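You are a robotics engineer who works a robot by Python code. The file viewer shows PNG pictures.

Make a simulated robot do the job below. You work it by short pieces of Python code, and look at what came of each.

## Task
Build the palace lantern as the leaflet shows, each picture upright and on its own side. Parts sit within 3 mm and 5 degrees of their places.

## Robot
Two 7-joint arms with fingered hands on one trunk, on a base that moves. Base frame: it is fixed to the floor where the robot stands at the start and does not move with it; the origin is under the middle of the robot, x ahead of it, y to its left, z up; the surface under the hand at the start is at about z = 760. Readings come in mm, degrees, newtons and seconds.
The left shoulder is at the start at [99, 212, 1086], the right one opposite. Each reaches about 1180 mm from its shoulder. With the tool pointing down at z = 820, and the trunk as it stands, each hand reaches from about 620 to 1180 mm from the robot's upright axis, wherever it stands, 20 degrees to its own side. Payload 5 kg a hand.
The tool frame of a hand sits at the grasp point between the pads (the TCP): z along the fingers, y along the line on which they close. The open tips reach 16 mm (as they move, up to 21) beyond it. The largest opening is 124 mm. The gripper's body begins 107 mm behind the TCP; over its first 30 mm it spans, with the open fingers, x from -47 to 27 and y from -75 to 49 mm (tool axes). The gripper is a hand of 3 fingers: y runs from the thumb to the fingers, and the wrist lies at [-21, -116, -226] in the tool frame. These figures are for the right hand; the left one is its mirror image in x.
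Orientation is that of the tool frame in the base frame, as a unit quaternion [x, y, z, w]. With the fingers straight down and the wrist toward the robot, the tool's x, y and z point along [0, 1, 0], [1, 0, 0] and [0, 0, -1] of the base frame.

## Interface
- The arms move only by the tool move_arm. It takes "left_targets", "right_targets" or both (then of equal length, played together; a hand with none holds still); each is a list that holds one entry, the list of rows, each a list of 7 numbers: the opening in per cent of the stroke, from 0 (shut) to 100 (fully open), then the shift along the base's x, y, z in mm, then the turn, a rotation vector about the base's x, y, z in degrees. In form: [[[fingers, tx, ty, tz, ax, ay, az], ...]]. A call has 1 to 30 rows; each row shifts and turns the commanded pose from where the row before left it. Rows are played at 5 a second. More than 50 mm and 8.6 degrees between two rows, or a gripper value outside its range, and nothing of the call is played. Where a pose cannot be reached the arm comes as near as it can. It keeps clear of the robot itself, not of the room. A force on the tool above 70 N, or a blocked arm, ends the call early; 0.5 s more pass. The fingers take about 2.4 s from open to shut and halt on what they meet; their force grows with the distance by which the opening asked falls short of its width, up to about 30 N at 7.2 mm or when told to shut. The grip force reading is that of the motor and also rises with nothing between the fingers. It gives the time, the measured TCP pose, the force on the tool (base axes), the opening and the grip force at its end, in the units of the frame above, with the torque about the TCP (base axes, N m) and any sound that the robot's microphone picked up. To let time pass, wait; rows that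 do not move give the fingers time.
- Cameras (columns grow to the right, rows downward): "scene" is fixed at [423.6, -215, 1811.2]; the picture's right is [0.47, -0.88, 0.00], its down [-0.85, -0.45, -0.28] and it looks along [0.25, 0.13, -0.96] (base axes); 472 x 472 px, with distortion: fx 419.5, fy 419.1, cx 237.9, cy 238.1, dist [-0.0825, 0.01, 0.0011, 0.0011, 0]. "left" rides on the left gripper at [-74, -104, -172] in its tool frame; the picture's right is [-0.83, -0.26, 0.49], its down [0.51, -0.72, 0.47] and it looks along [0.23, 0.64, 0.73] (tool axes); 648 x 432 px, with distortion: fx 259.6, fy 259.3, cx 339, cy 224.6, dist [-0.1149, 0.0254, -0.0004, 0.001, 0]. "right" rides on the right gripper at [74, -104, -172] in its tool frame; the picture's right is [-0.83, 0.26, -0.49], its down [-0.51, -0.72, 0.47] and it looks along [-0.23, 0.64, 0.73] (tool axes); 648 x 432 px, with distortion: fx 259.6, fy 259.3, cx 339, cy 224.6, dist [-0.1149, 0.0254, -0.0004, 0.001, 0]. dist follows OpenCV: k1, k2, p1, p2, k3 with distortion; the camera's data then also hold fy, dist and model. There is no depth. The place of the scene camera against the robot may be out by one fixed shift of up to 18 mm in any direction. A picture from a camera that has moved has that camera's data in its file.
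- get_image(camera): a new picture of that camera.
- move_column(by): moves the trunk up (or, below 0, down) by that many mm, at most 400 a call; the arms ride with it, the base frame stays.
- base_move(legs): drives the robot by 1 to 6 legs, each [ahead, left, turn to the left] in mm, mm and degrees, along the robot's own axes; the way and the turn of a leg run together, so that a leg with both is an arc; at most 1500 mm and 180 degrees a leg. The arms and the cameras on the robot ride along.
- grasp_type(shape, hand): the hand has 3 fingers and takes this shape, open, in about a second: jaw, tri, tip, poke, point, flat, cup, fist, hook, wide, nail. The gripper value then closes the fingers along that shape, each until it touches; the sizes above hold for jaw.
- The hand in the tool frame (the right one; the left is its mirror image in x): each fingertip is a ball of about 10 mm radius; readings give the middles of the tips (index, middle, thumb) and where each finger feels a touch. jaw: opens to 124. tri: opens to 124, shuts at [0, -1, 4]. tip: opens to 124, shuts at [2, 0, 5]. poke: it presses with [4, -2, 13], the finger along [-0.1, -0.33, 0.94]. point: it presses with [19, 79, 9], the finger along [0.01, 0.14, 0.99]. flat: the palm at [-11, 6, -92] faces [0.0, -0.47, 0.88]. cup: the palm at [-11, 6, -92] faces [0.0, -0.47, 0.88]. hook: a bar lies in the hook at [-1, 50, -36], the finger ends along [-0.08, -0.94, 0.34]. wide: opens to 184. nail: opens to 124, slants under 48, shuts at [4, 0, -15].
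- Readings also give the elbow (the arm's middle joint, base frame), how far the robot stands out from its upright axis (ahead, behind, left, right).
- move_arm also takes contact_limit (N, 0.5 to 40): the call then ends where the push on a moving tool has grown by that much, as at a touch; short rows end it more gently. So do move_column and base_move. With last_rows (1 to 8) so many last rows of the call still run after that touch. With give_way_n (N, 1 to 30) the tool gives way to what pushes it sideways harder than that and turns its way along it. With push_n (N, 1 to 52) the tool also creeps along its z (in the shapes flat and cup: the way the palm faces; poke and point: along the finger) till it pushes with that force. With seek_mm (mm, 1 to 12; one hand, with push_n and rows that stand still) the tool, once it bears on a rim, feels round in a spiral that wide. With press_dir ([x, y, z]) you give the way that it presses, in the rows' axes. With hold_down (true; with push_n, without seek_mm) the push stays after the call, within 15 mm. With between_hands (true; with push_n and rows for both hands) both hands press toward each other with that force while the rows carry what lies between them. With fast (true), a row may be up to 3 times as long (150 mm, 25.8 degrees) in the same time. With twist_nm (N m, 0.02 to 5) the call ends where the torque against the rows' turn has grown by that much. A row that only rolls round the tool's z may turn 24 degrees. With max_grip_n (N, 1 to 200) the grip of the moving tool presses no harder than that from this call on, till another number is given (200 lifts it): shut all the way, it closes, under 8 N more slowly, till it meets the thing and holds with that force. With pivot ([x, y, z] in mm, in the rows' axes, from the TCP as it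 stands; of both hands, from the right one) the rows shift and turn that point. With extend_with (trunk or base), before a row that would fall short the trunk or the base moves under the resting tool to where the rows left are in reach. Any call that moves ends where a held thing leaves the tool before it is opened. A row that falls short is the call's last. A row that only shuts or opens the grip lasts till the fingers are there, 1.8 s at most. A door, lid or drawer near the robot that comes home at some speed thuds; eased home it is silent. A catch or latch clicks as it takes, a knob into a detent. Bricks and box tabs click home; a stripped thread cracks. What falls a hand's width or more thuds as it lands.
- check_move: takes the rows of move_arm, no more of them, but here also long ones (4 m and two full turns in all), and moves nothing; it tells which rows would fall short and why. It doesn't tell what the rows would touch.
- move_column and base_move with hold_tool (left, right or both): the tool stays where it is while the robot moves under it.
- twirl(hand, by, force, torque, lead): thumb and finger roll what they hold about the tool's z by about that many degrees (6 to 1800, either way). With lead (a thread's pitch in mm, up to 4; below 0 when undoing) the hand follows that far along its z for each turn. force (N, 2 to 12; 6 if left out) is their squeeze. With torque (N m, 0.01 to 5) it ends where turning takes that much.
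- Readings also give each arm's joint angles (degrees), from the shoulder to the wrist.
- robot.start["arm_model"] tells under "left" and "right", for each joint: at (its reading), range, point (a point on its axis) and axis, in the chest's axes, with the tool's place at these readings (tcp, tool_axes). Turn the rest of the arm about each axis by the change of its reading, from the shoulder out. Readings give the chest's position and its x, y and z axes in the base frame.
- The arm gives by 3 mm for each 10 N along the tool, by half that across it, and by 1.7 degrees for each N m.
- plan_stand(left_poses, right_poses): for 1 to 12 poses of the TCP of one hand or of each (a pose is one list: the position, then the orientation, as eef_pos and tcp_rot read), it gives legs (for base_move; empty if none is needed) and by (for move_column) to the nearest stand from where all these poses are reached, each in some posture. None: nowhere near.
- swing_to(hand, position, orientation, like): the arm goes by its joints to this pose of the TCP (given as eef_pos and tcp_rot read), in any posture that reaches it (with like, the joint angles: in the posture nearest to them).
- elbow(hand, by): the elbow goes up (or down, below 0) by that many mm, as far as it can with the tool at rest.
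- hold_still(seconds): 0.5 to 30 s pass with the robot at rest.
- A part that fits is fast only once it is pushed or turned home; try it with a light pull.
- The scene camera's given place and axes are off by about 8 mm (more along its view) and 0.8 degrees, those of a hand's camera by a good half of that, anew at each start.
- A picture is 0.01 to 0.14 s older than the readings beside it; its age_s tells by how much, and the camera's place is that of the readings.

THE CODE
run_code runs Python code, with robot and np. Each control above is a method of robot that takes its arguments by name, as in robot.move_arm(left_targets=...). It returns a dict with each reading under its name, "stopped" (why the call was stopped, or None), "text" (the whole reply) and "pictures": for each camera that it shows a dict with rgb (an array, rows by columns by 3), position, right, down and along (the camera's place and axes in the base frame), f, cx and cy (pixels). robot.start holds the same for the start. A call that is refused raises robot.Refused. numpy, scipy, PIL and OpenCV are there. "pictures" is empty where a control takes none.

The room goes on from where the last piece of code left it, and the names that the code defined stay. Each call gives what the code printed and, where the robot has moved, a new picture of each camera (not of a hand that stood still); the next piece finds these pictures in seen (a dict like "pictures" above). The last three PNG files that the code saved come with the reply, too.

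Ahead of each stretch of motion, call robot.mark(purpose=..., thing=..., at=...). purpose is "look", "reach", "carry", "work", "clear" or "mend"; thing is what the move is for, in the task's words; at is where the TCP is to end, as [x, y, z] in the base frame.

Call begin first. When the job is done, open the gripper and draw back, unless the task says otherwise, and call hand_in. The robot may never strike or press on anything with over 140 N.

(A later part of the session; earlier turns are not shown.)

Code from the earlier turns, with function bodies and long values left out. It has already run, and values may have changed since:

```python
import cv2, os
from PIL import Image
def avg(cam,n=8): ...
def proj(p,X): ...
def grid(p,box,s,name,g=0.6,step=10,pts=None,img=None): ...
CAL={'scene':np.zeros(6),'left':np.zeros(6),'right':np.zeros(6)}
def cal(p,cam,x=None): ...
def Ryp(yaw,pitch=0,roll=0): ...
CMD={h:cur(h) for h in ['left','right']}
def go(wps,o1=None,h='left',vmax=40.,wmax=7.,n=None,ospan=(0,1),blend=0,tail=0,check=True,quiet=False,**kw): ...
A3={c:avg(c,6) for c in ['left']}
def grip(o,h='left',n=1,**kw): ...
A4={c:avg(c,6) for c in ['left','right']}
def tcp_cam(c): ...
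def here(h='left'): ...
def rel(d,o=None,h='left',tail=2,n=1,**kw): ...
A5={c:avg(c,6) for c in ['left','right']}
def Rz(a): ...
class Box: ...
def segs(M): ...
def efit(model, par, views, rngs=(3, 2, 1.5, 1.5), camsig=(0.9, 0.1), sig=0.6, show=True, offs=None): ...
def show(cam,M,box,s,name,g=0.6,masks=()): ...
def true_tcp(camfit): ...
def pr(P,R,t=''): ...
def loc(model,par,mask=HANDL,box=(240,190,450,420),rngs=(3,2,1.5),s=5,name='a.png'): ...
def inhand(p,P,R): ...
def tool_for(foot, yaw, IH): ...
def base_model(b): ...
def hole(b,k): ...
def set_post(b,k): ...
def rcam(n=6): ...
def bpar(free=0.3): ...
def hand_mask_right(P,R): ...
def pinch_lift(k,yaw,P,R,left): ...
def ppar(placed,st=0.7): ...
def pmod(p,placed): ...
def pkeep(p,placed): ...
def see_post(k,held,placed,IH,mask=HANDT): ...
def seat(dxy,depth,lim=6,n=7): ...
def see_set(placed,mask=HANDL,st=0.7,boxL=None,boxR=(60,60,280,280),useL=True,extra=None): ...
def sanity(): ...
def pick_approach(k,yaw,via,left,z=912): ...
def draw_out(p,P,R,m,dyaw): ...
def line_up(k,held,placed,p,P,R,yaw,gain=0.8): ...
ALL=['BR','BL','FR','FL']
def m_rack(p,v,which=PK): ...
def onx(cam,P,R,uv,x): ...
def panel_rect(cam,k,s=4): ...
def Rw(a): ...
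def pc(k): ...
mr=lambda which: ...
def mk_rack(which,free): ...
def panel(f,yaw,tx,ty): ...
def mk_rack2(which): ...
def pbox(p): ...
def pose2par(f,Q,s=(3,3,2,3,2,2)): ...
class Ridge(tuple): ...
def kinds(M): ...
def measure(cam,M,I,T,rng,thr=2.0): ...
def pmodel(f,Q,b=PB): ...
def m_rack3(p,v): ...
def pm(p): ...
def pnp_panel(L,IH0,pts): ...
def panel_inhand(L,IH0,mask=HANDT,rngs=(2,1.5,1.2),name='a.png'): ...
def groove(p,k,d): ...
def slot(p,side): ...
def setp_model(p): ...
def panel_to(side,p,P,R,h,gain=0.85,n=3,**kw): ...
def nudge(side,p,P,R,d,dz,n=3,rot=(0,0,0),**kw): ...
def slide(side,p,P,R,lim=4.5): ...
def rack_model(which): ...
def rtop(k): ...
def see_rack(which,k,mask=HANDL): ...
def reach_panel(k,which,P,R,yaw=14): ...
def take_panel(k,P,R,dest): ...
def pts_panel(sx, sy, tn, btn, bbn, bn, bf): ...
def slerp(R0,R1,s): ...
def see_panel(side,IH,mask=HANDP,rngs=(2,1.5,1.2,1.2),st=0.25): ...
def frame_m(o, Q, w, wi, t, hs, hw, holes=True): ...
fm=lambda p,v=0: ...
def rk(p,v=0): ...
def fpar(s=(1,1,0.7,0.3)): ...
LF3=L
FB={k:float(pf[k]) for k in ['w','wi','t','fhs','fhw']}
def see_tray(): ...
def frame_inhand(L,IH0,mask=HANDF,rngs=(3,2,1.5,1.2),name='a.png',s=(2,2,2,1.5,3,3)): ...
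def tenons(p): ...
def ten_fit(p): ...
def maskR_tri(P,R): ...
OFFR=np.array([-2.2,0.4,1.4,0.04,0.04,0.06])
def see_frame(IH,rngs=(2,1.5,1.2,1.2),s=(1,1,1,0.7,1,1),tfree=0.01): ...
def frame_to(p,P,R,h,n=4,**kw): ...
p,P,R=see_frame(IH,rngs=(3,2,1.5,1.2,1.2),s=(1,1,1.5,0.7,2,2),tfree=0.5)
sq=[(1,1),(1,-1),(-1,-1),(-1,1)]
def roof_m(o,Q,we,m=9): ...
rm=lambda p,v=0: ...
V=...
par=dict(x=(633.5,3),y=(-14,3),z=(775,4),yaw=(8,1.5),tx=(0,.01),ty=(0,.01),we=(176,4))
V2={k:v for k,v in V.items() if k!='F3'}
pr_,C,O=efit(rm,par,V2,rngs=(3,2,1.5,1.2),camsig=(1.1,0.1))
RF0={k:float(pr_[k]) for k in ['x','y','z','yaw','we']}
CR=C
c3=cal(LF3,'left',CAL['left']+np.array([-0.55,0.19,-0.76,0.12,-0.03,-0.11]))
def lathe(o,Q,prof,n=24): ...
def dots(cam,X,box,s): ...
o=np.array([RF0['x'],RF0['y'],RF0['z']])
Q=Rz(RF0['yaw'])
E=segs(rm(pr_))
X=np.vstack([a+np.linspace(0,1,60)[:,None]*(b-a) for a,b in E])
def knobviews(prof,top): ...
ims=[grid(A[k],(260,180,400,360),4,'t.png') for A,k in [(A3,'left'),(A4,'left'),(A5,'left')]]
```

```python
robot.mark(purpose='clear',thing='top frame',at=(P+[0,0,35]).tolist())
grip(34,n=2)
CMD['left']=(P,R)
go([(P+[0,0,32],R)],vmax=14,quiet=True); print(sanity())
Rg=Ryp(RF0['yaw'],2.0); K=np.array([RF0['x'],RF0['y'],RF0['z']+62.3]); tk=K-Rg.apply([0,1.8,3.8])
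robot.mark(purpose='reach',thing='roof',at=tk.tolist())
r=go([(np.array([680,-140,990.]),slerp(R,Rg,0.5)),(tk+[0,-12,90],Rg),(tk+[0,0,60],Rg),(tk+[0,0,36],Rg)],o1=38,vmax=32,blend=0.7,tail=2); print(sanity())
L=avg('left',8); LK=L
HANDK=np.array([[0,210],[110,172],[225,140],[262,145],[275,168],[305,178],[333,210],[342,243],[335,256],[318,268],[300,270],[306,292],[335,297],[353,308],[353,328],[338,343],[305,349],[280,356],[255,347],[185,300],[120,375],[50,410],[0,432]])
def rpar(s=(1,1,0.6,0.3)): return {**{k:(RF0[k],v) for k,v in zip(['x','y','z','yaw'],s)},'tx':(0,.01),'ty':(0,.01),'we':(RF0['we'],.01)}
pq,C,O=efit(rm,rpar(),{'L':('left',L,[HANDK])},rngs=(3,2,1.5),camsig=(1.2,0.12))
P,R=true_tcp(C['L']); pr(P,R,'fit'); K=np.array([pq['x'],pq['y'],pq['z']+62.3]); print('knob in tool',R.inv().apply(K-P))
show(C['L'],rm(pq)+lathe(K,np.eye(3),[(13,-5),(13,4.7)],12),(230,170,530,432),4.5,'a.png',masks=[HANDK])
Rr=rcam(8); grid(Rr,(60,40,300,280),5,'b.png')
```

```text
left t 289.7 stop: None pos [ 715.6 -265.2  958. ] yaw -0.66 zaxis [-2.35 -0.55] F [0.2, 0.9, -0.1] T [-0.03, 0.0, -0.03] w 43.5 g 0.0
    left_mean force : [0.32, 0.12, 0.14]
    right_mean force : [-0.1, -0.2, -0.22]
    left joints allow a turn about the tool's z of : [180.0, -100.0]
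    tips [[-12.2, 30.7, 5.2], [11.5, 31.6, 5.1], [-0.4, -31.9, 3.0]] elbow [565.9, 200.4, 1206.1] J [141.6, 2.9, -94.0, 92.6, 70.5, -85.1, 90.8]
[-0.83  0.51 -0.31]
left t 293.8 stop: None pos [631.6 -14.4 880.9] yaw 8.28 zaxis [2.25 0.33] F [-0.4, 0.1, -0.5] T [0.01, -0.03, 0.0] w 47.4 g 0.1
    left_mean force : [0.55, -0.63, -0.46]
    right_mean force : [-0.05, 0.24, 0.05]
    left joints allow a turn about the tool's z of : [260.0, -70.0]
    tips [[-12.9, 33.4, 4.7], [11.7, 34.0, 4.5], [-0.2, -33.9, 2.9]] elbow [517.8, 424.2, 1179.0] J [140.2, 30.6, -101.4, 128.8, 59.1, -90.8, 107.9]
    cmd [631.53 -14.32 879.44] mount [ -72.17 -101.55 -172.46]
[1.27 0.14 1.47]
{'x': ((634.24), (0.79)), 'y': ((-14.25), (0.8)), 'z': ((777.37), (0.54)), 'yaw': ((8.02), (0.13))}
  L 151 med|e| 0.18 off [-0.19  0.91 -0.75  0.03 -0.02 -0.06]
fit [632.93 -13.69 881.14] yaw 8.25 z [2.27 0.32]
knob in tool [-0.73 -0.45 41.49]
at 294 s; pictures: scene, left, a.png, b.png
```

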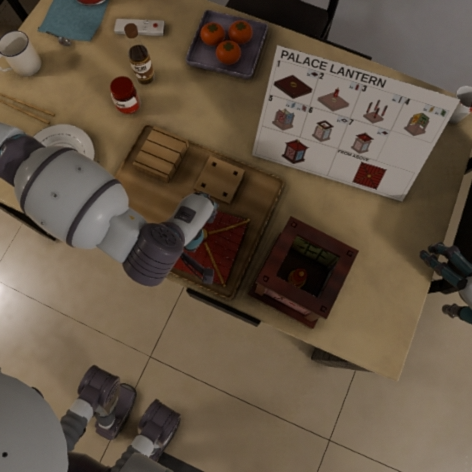

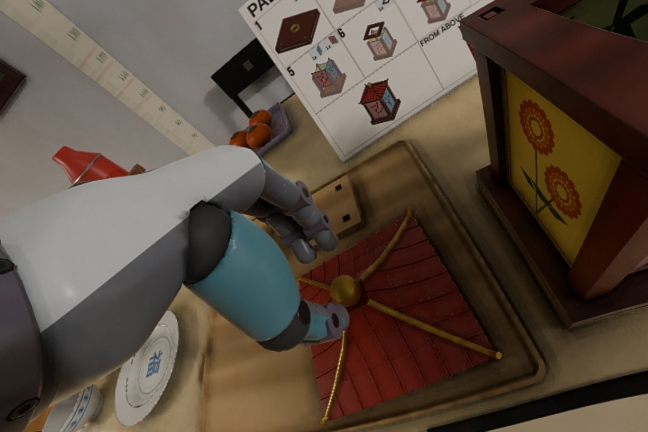

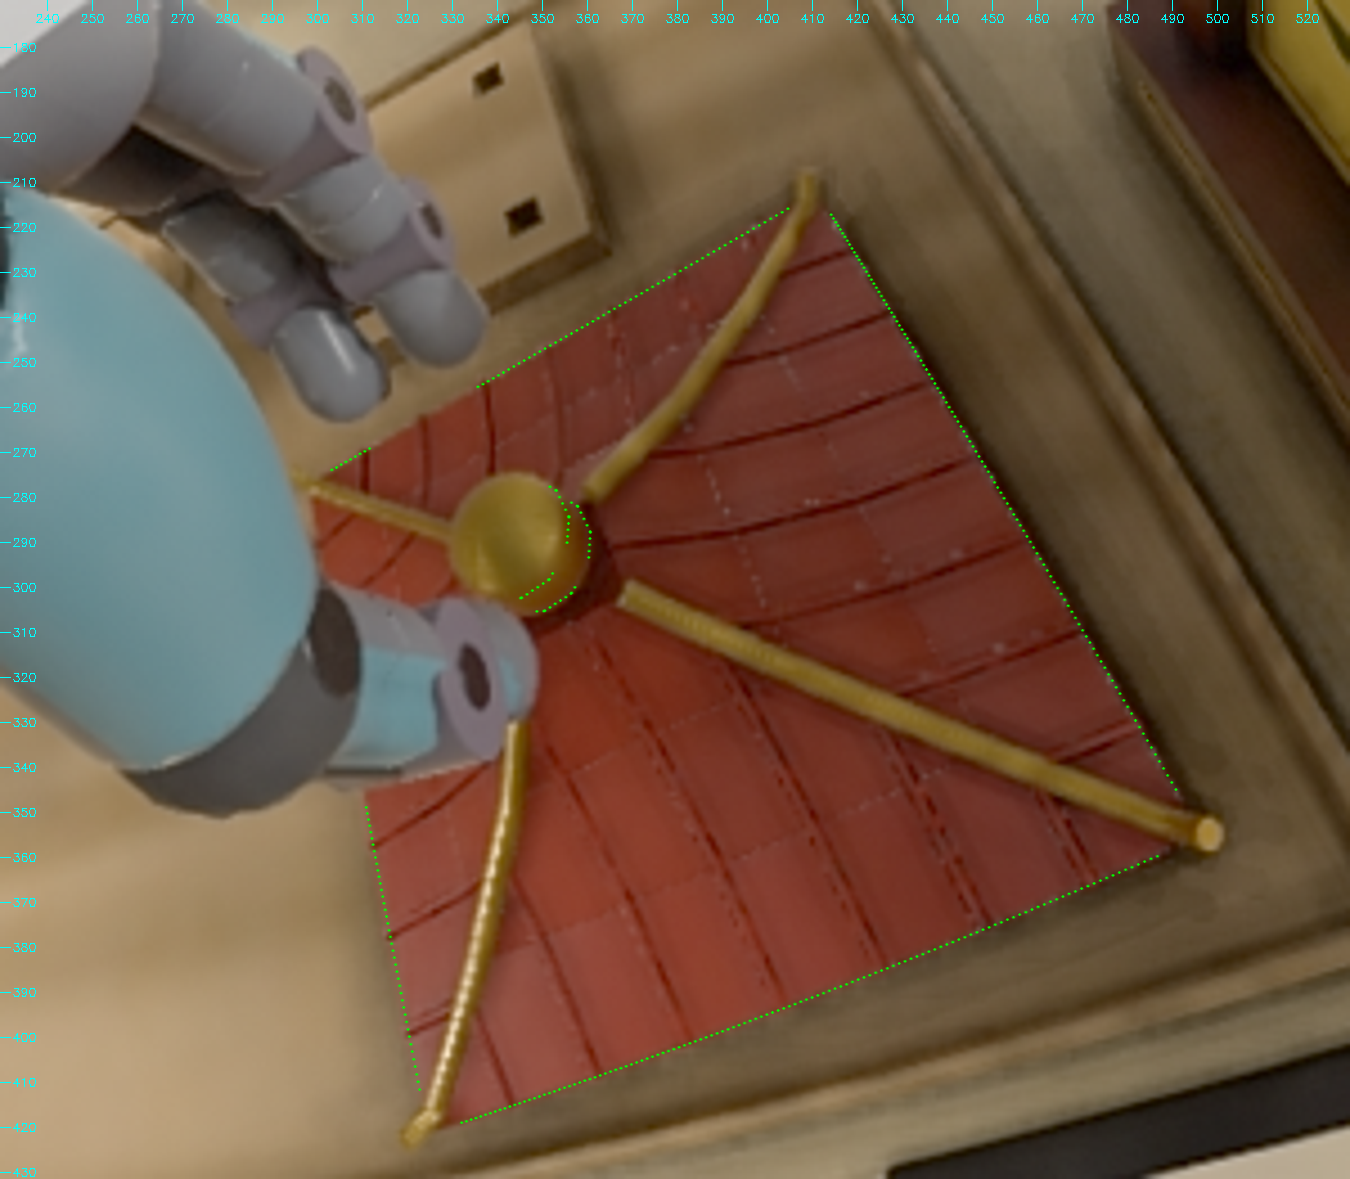

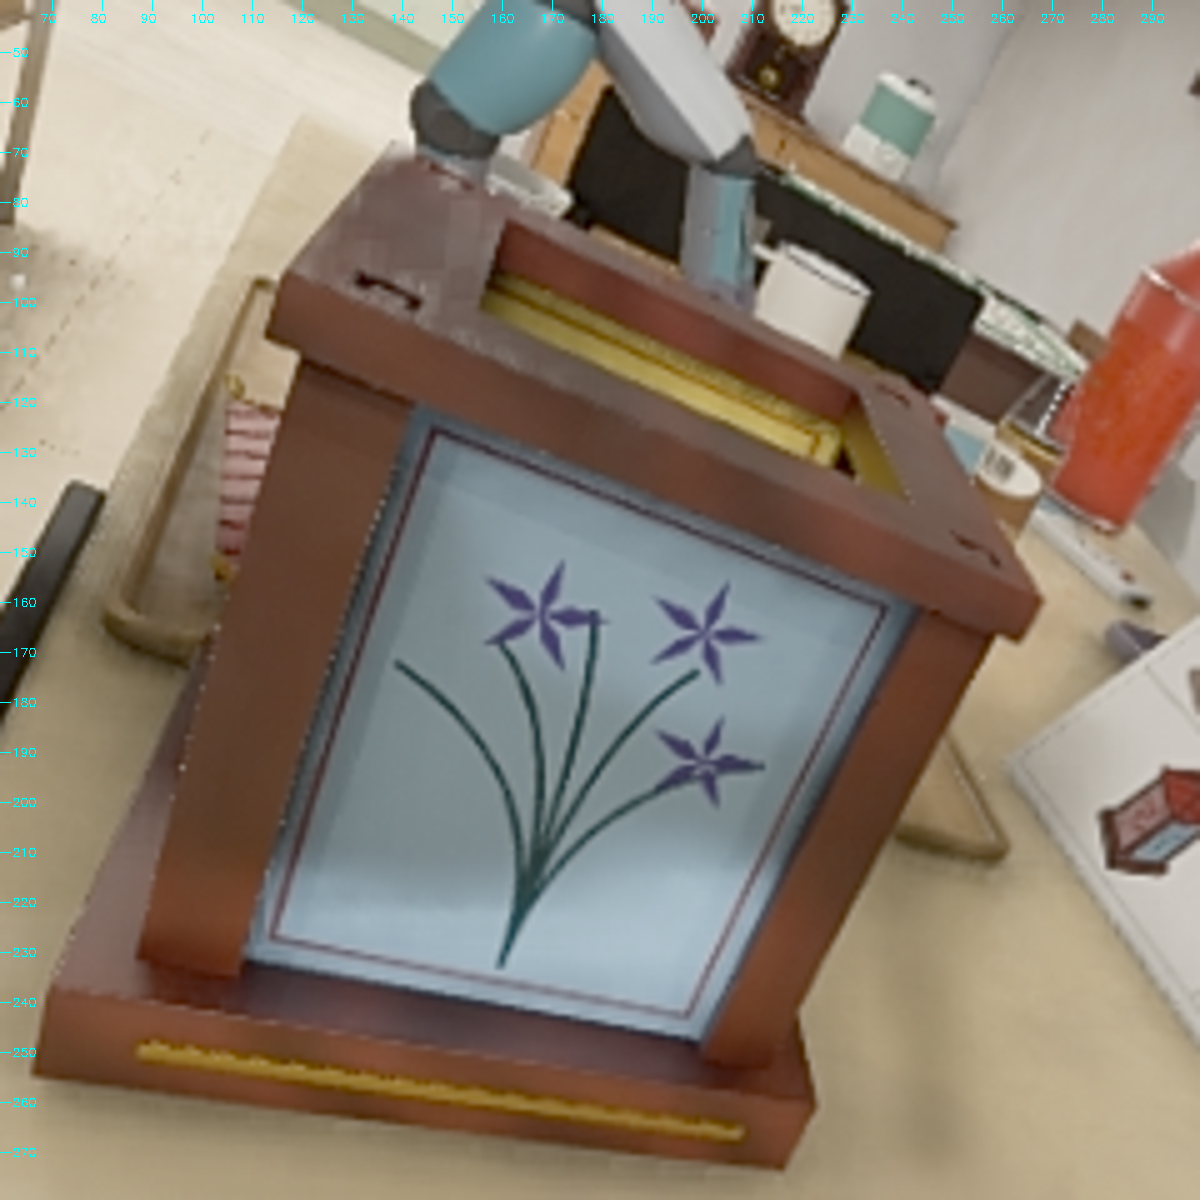

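```python
Sx=avg('scene',10)
def lpar():
    par={**bpar(),**ppar(ALL,0.3),'x':(650.3,1),'y':(-263.5,1),'z':(953.2,0.7),'yaw':(-0.5,0.6),'tx':(0,.3),'ty':(0,.3),**{k:(v,.01) for k,v in FB.items()}}
    par['t']=(13.2,0.5); par['w']=(160,0.4); par['bx']=(650.6,0.6); par['by']=(-263,0.6); par['byaw']=(-0.25,0.3)
    for k in ALL: par['yaw'+k]=(-0.3,0.8)
    return par
lm=lambda p,v=0:base_model(p)+pmod(p,ALL)+fm(p)+setp_model(p)
ps,C,O=efit(lm,lpar(),{'R':('right',Rr,[]),'L':('left',L,[HANDK,np.array([[590,0],[648,0],[648,432],[590,432]])]),'S':('scene',Sx,[])},rngs=(2.5,2,1.5,1.2),camsig=(1.1,0.1),offs={'R':OFFR}); pkeep(ps,ALL)
show(C['R'],lm(ps),(60,40,300,280),5,'b.png'); show(C['L'],lm(ps),(440,0,648,340),3.5,'c.png')
CMD['left']=(P,R); Rg=Ryp(pq['yaw'],2.0); tk=K-Rg.apply([0,1.8,3.8])
r=go([(tk+[0,0,22],Rg),(tk,Rg)],vmax=8,contact_limit=2.5,tail=1)
L=avg('left',8)
pq2,C,O=efit(rm,{**rpar(),'x':(pq['x'],.3),'y':(pq['y'],.3),'z':(pq['z'],.2)},{'L':('left',L,[HANDK])},rngs=(3,2,1.5),camsig=(1.2,0.12))
P,R=true_tcp(C['L']); pr(P,R,'fit'); K=np.array([pq2['x'],pq2['y'],pq2['z']+62.3]); print('knob in tool',R.inv().apply(K-P))
show(C['L'],rm(pq2)+lathe(K,np.eye(3),[(13,-5),(13,4.7)],12),(230,170,530,432),4.5,'a.png',masks=[HANDK])
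```

```text
{'bx': ((650.38), (0.21)), 'by': ((-263.0), (0.23)), 'byaw': ((-0.26), (0.08)), 'xBR': ((715.03), (0.25)), 'yBR': ((-327.67), (0.31)), 'yawBR': ((-0.28), (0.71)), 'txBR': ((-0.24), (0.15)), 'tyBR': ((-0.52), (0.27)), 'xBL': ((716.12), (0.32)), 'yBL': ((-198.58), (0.26)), 'yawBL': ((0.52), (0.51)), 'txBL': ((-0.33), (0.23)), 'tyBL': ((-0.21), (0.16)), 'xFR': ((585.69), (0.23)), 'yFR': ((-327.61), (0.3)), 'yawFR': ((-0.48), (0.59)), 'txFR': ((0.03), (0.08)), 'tyFR': ((-0.56), (0.28)), 'xFL': ((586.11), (0.28)), 'yFL': ((-197.69), (0.28)), 'yawFL': ((-0.21), (0.73)), 'txFL': ((-0.22), (0.29)), 'tyFL': ((-0.26), (0.29)), 'x': ((650.25), (0.25)), 'y': ((-263.13), (0.25)), 'z': ((953.27), (0.13)), 'yaw': ((-0.52), (0.08)), 'tx': ((0.04), (0.07)), 'ty': ((-0.17), (0.07)), 'w': ((158.56), (0.15)), 't': ((13.71), (0.07))}
  R 773 med|e| 0.16 off [-1.73  0.97  2.18  0.1  -0.03  0.09]
  L 553 med|e| 0.29 off [2.55 0.6  1.56 0.13 0.05 0.15]
  S 368 med|e| 0.19 off [ 0.62  0.05  0.76 -0.01  0.01 -0.07]
left t 296.0 stop: None pos [631.5 -13.9 843.5] yaw 7.86 zaxis [2.   0.38] F [0.1, 0.1, -0.2] T [0.0, -0.01, 0.0] w 47.4 g 0.1
    left joints allow a turn about the tool's z of : [260.0, -70.0]
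    tips [[-12.9, 33.4, 4.7], [11.7, 34.0, 4.5], [-0.2, -33.9, 2.9]] elbow [524.2, 421.2, 1157.1] J [137.2, 30.3, -103.9, 128.9, 54.8, -89.6, 109.4]
    cmd [632.32 -14.52 843.4 ] mount [ -73.35 -104.57 -172.16]
{'x': ((634.17), (0.29)), 'y': ((-14.33), (0.29)), 'z': ((777.36), (0.2)), 'yaw': ((8.02), (0.12))}
  L 149 med|e| 0.22 off [-1.42 -0.36  0.95 -0.   -0.06  0.01]
fit [631.64 -13.45 843.17] yaw 8.03 z [1.92 0.35]
knob in tool [-1.23  2.26  3.59]
at 296 s; pictures: scene, left, b.png, c.png, a.png
```

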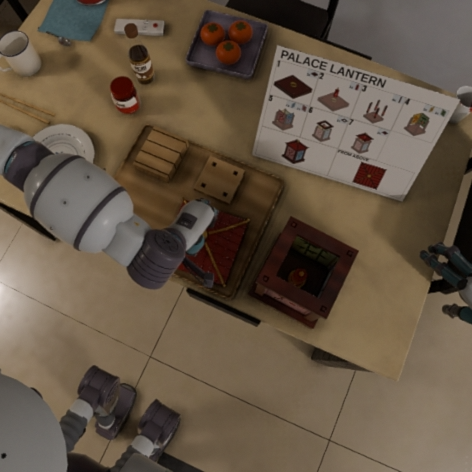

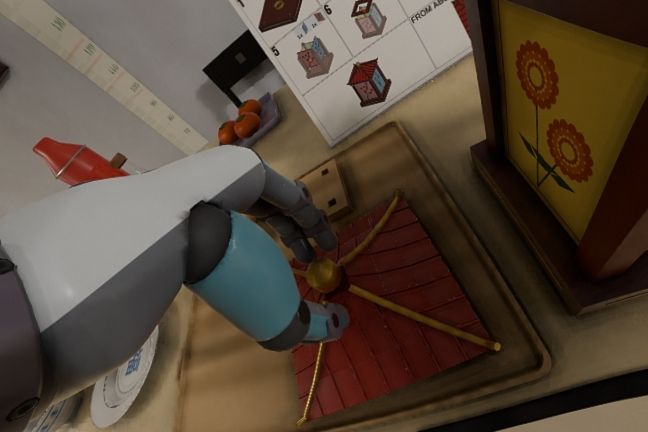

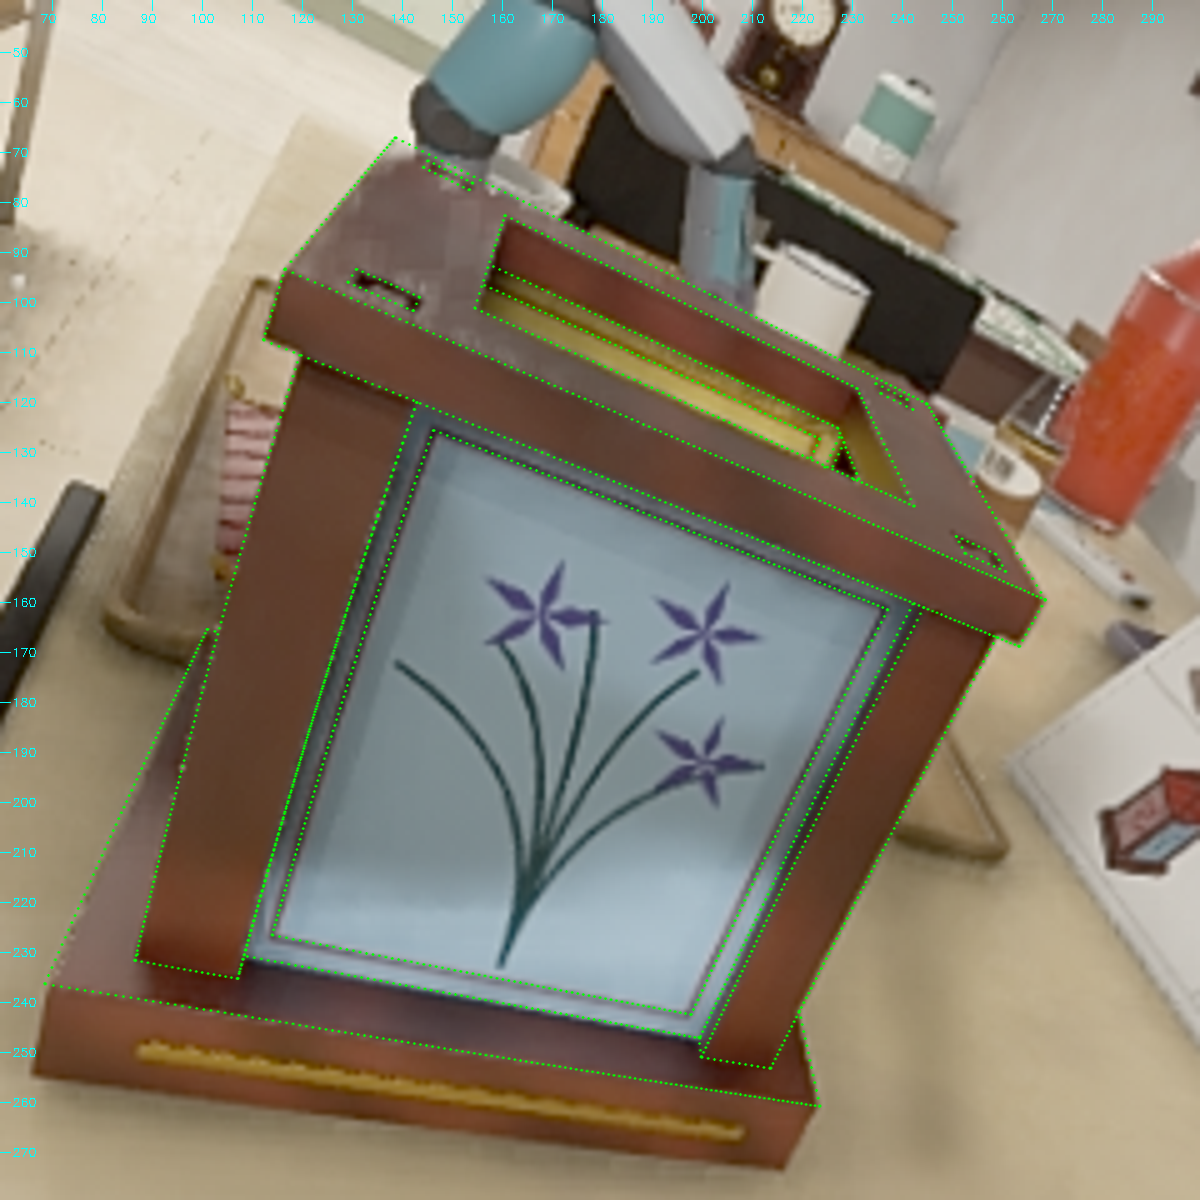

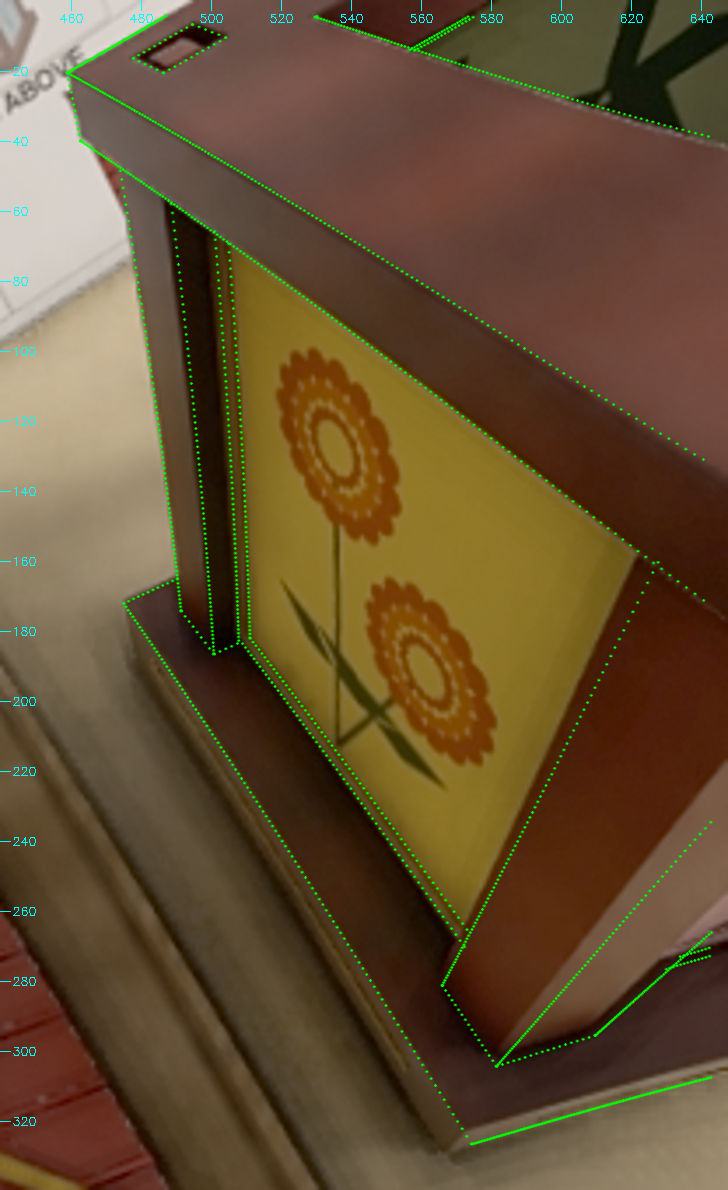

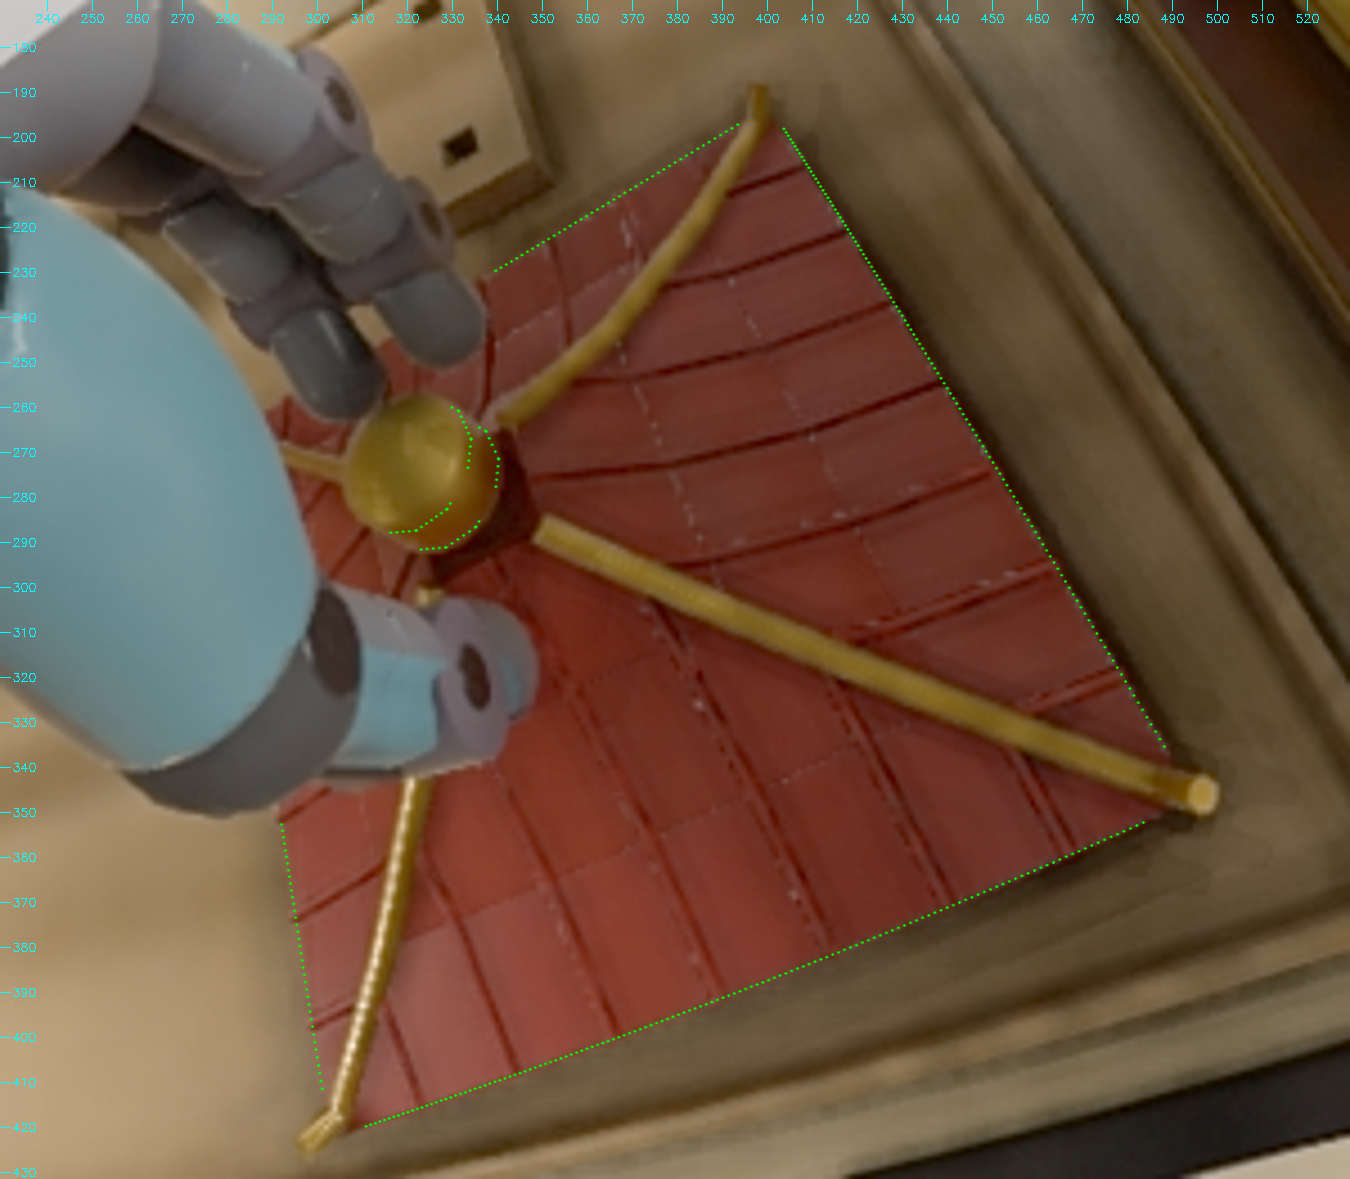

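```python
FS={k:float(ps[k]) for k in ['x','y','z','yaw','tx','ty','w','t']}
r=grip(0,n=3,max_grip_n=17)
robot.mark(purpose='carry',thing='roof',at=[FS['x']-1.8,FS['y'],FS['z']+66])
r=rel([0,0,12],n=4,tail=3); print(r['left_fingertips'])
HANDK2=np.array([[0,210],[110,172],[225,140],[262,145],[275,168],[305,180],[333,213],[345,255],[345,290],[348,315],[336,326],[305,332],[280,343],[255,335],[185,300],[120,375],[50,410],[0,432]])
def roof_inhand(L,IH0,mask=HANDK2,rngs=(3,2,1.5,1.2),name='a.png',s=(2,2,2,3,2,2)):
    P,R=tcp_cam(L); par={**pose2par(P+R.apply(IH0[0]),R.as_matrix()@IH0[1],s),'we':(RF0['we'],.01)}
    p,C,O=efit(rm,par,{'L':('left',L,[mask])},rngs=rngs,camsig=(0.001,0.001))
    I=inhand(p,P,R); print('eave centre in tool',I[0],'knob in tool',I[0]+I[1]@[0,0,62.3],'up',np.degrees(I[1][:,2]))
    show(C['L'],rm(p),(230,170,530,432),4.5,name,masks=[mask]); return I
IHR0=inhand(pq2,P,R)
L=avg('left',8); IHR=roof_inhand(L,IHR0,rngs=(7,5,3,2,1.5))
```

```text
left t 298.1 stop: None pos [631.6 -13.7 843.1] yaw 7.95 zaxis [2.   0.38] F [0.6, 1.1, -0.6] T [-0.03, -0.02, -0.03] w 16.2 g 11.9
    left_mean force : [0.34, 0.41, 0.04]
    left_touch : [[-9.4, 11.3, 5.4], [7.3, 9.0, 4.5], [-2.9, -11.9, 3.5]]
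    right_mean force : [0.27, 0.02, 0.14]
    left joints allow a turn about the tool's z of : [260.0, -70.0]
    tips [[-12.7, 17.9, 4.9], [12.3, 13.9, 5.2], [-0.1, -19.9, 3.2]] elbow [524.2, 421.2, 1157.1] J [137.2, 30.3, -104.0, 128.9, 54.8, -89.6, 109.5]
rel [0, 0, 12] stop None tcp [631.76 -15.54 853.92] F [-0.27, -0.22, -3.18] T [0.0, 0.0, 0.01] heard None w 14.2 g 17.3 touch [[-9.1, 10.9, 4.7], [7.1, 8.1, 4.2], [-0.3, -12.7, 3.4]]
[[-12.2, 17.7, 5.4], [12.3, 13.9, 5.2], [-0.1, -19.9, 3.2]]
{'x': ((631.98), (0.15)), 'y': ((-17.18), (0.1)), 'z': ((787.69), (0.56)), 'yaw': ((8.26), (0.08)), 'tx': ((0.58), (0.39)), 'ty': ((-0.74), (0.7))}
  L 156 med|e| 0.19 off [-0. -0.  0.  0. -0.  0.]
eave centre in tool [-1.66 -2.24 66.18] knob in tool [-2.54  0.37  3.94] up [ -0.81   2.4  -57.24]
at 300 s; pictures: scene, left, a.png
```

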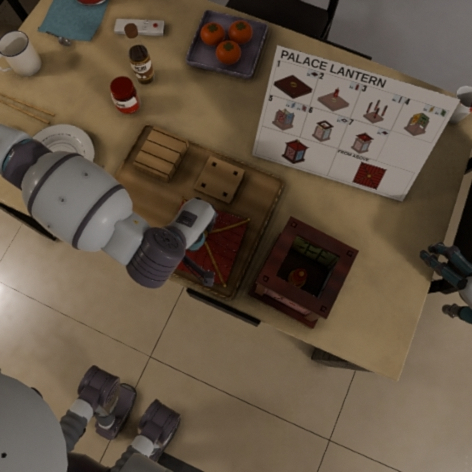

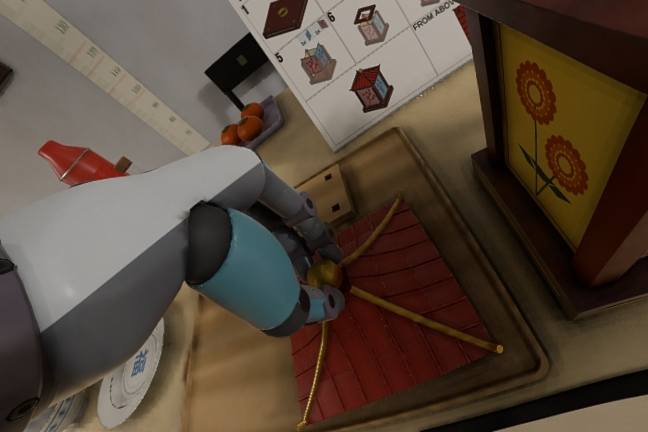

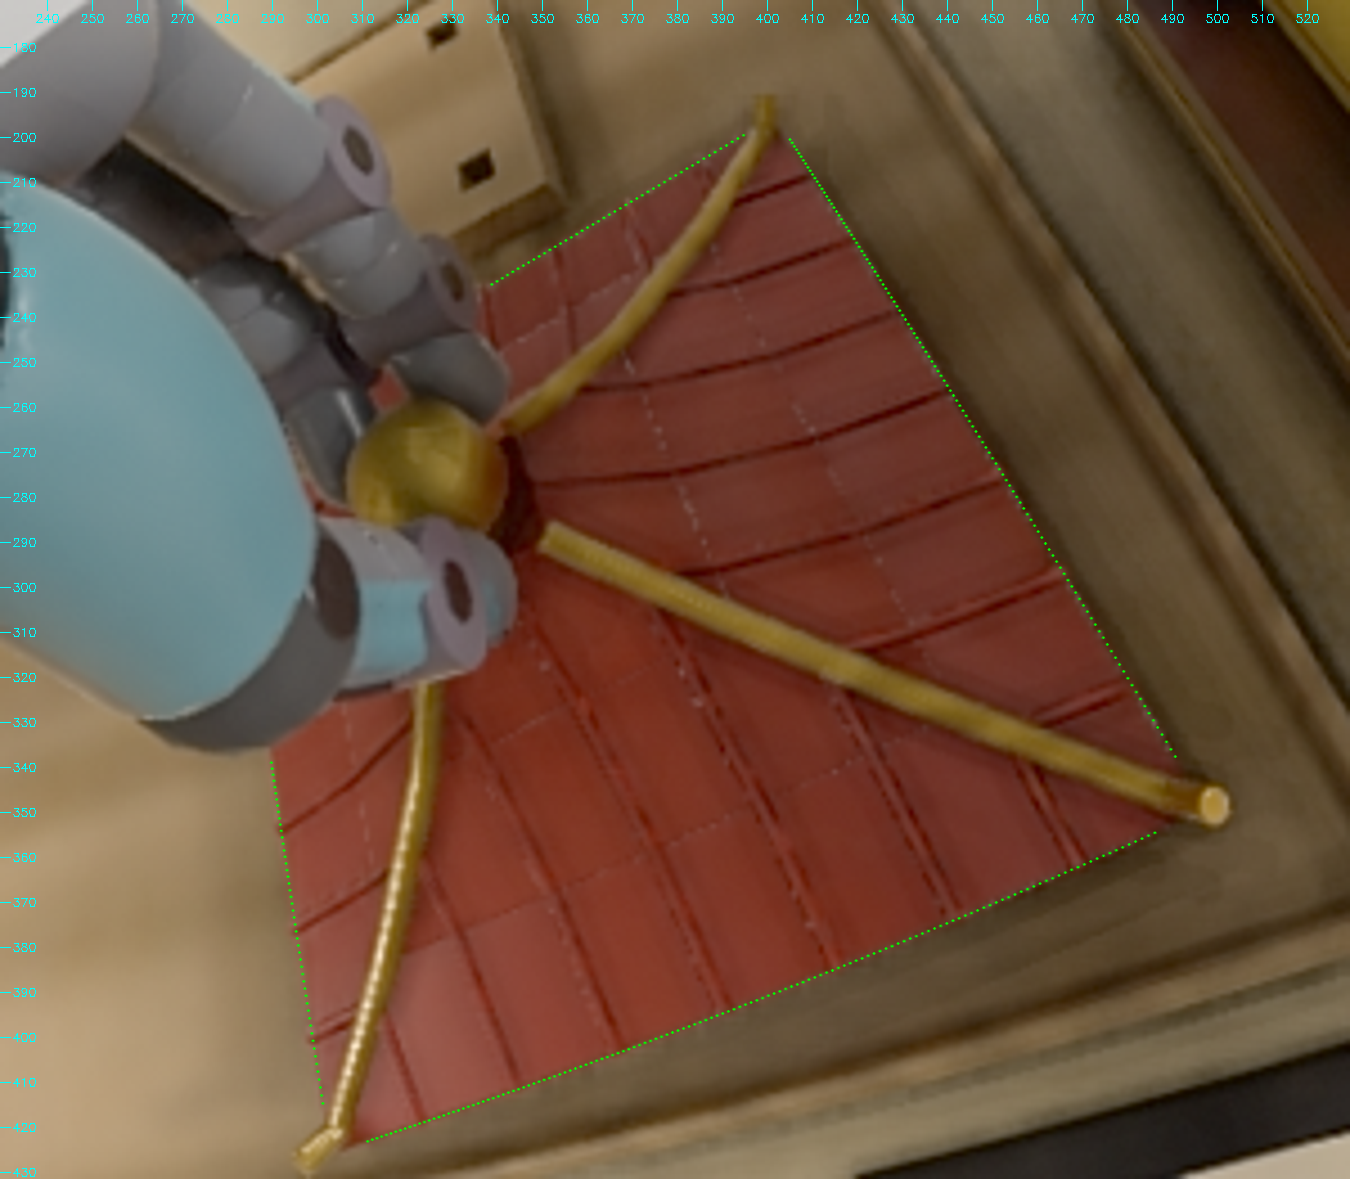

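```python
Pt,Rt=tool_for(np.array([FS['x'],FS['y'],987.]),FS['yaw'],IHR); pr(Pt,Rt,'target')
P,R=here(); CMD['left']=(P,R)
wps=[(P+[0,0,70],R),(np.array([636,-35,1020.]),slerp(R,Rt,0.5)),(np.array([640,-85,1062.]),slerp(R,Rt,0.8)),(Pt+[-1,25,6],Rt),(Pt,Rt)]
r=go(wps,vmax=20,blend=1.0,tail=1)
L=avg('left',8); IHR2=roof_inhand(L,IHR,rngs=(3,2,1.5))
Rr=rcam(8); grid(Rr,(90,0,330,200),6,'b.png')
```

```text
target [ 649.75 -260.52 1053.19] yaw -0.77 z [ 2.39 -0.84]
left t 304.8 stop: None pos [ 647.7 -259.5 1055.5] yaw -0.55 zaxis [ 2.67 -0.9 ] F [-0.3, -0.2, -1.7] T [-0.03, 0.04, -0.02] w 14.0 g 17.3
    left_touch : [[-9.0, 11.1, 5.3], [7.8, 8.7, 4.8], [-0.7, -11.8, 4.3]]
    left joints allow a turn about the tool's z of : [230.0, -110.0]
    tips [[-12.2, 17.7, 5.4], [13.2, 13.9, 4.9], [1.5, -20.1, 3.0]] elbow [537.3, 208.4, 1279.4] J [150.8, 3.9, -89.8, 100.6, 74.8, -90.8, 96.4]
    cmd [ 649.75 -260.52 1053.19] mount [ -72.99 -102.72 -170.59]
{'x': ((649.17), (0.12)), 'y': ((-262.32), (0.08)), 'z': ((986.76), (0.4)), 'yaw': ((-1.91), (0.07)), 'tx': ((0.83), (0.38)), 'ty': ((0.77), (0.45))}
  L 158 med|e| 0.10 off [-0. -0. -0.  0. -0. -0.]
eave centre in tool [-1.22 -2.72 66.78] knob in tool [-1.26  1.    4.6 ] up [ -0.04   3.42 -57.19]
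at 305 s; pictures: scene, left, a.png, b.png
```

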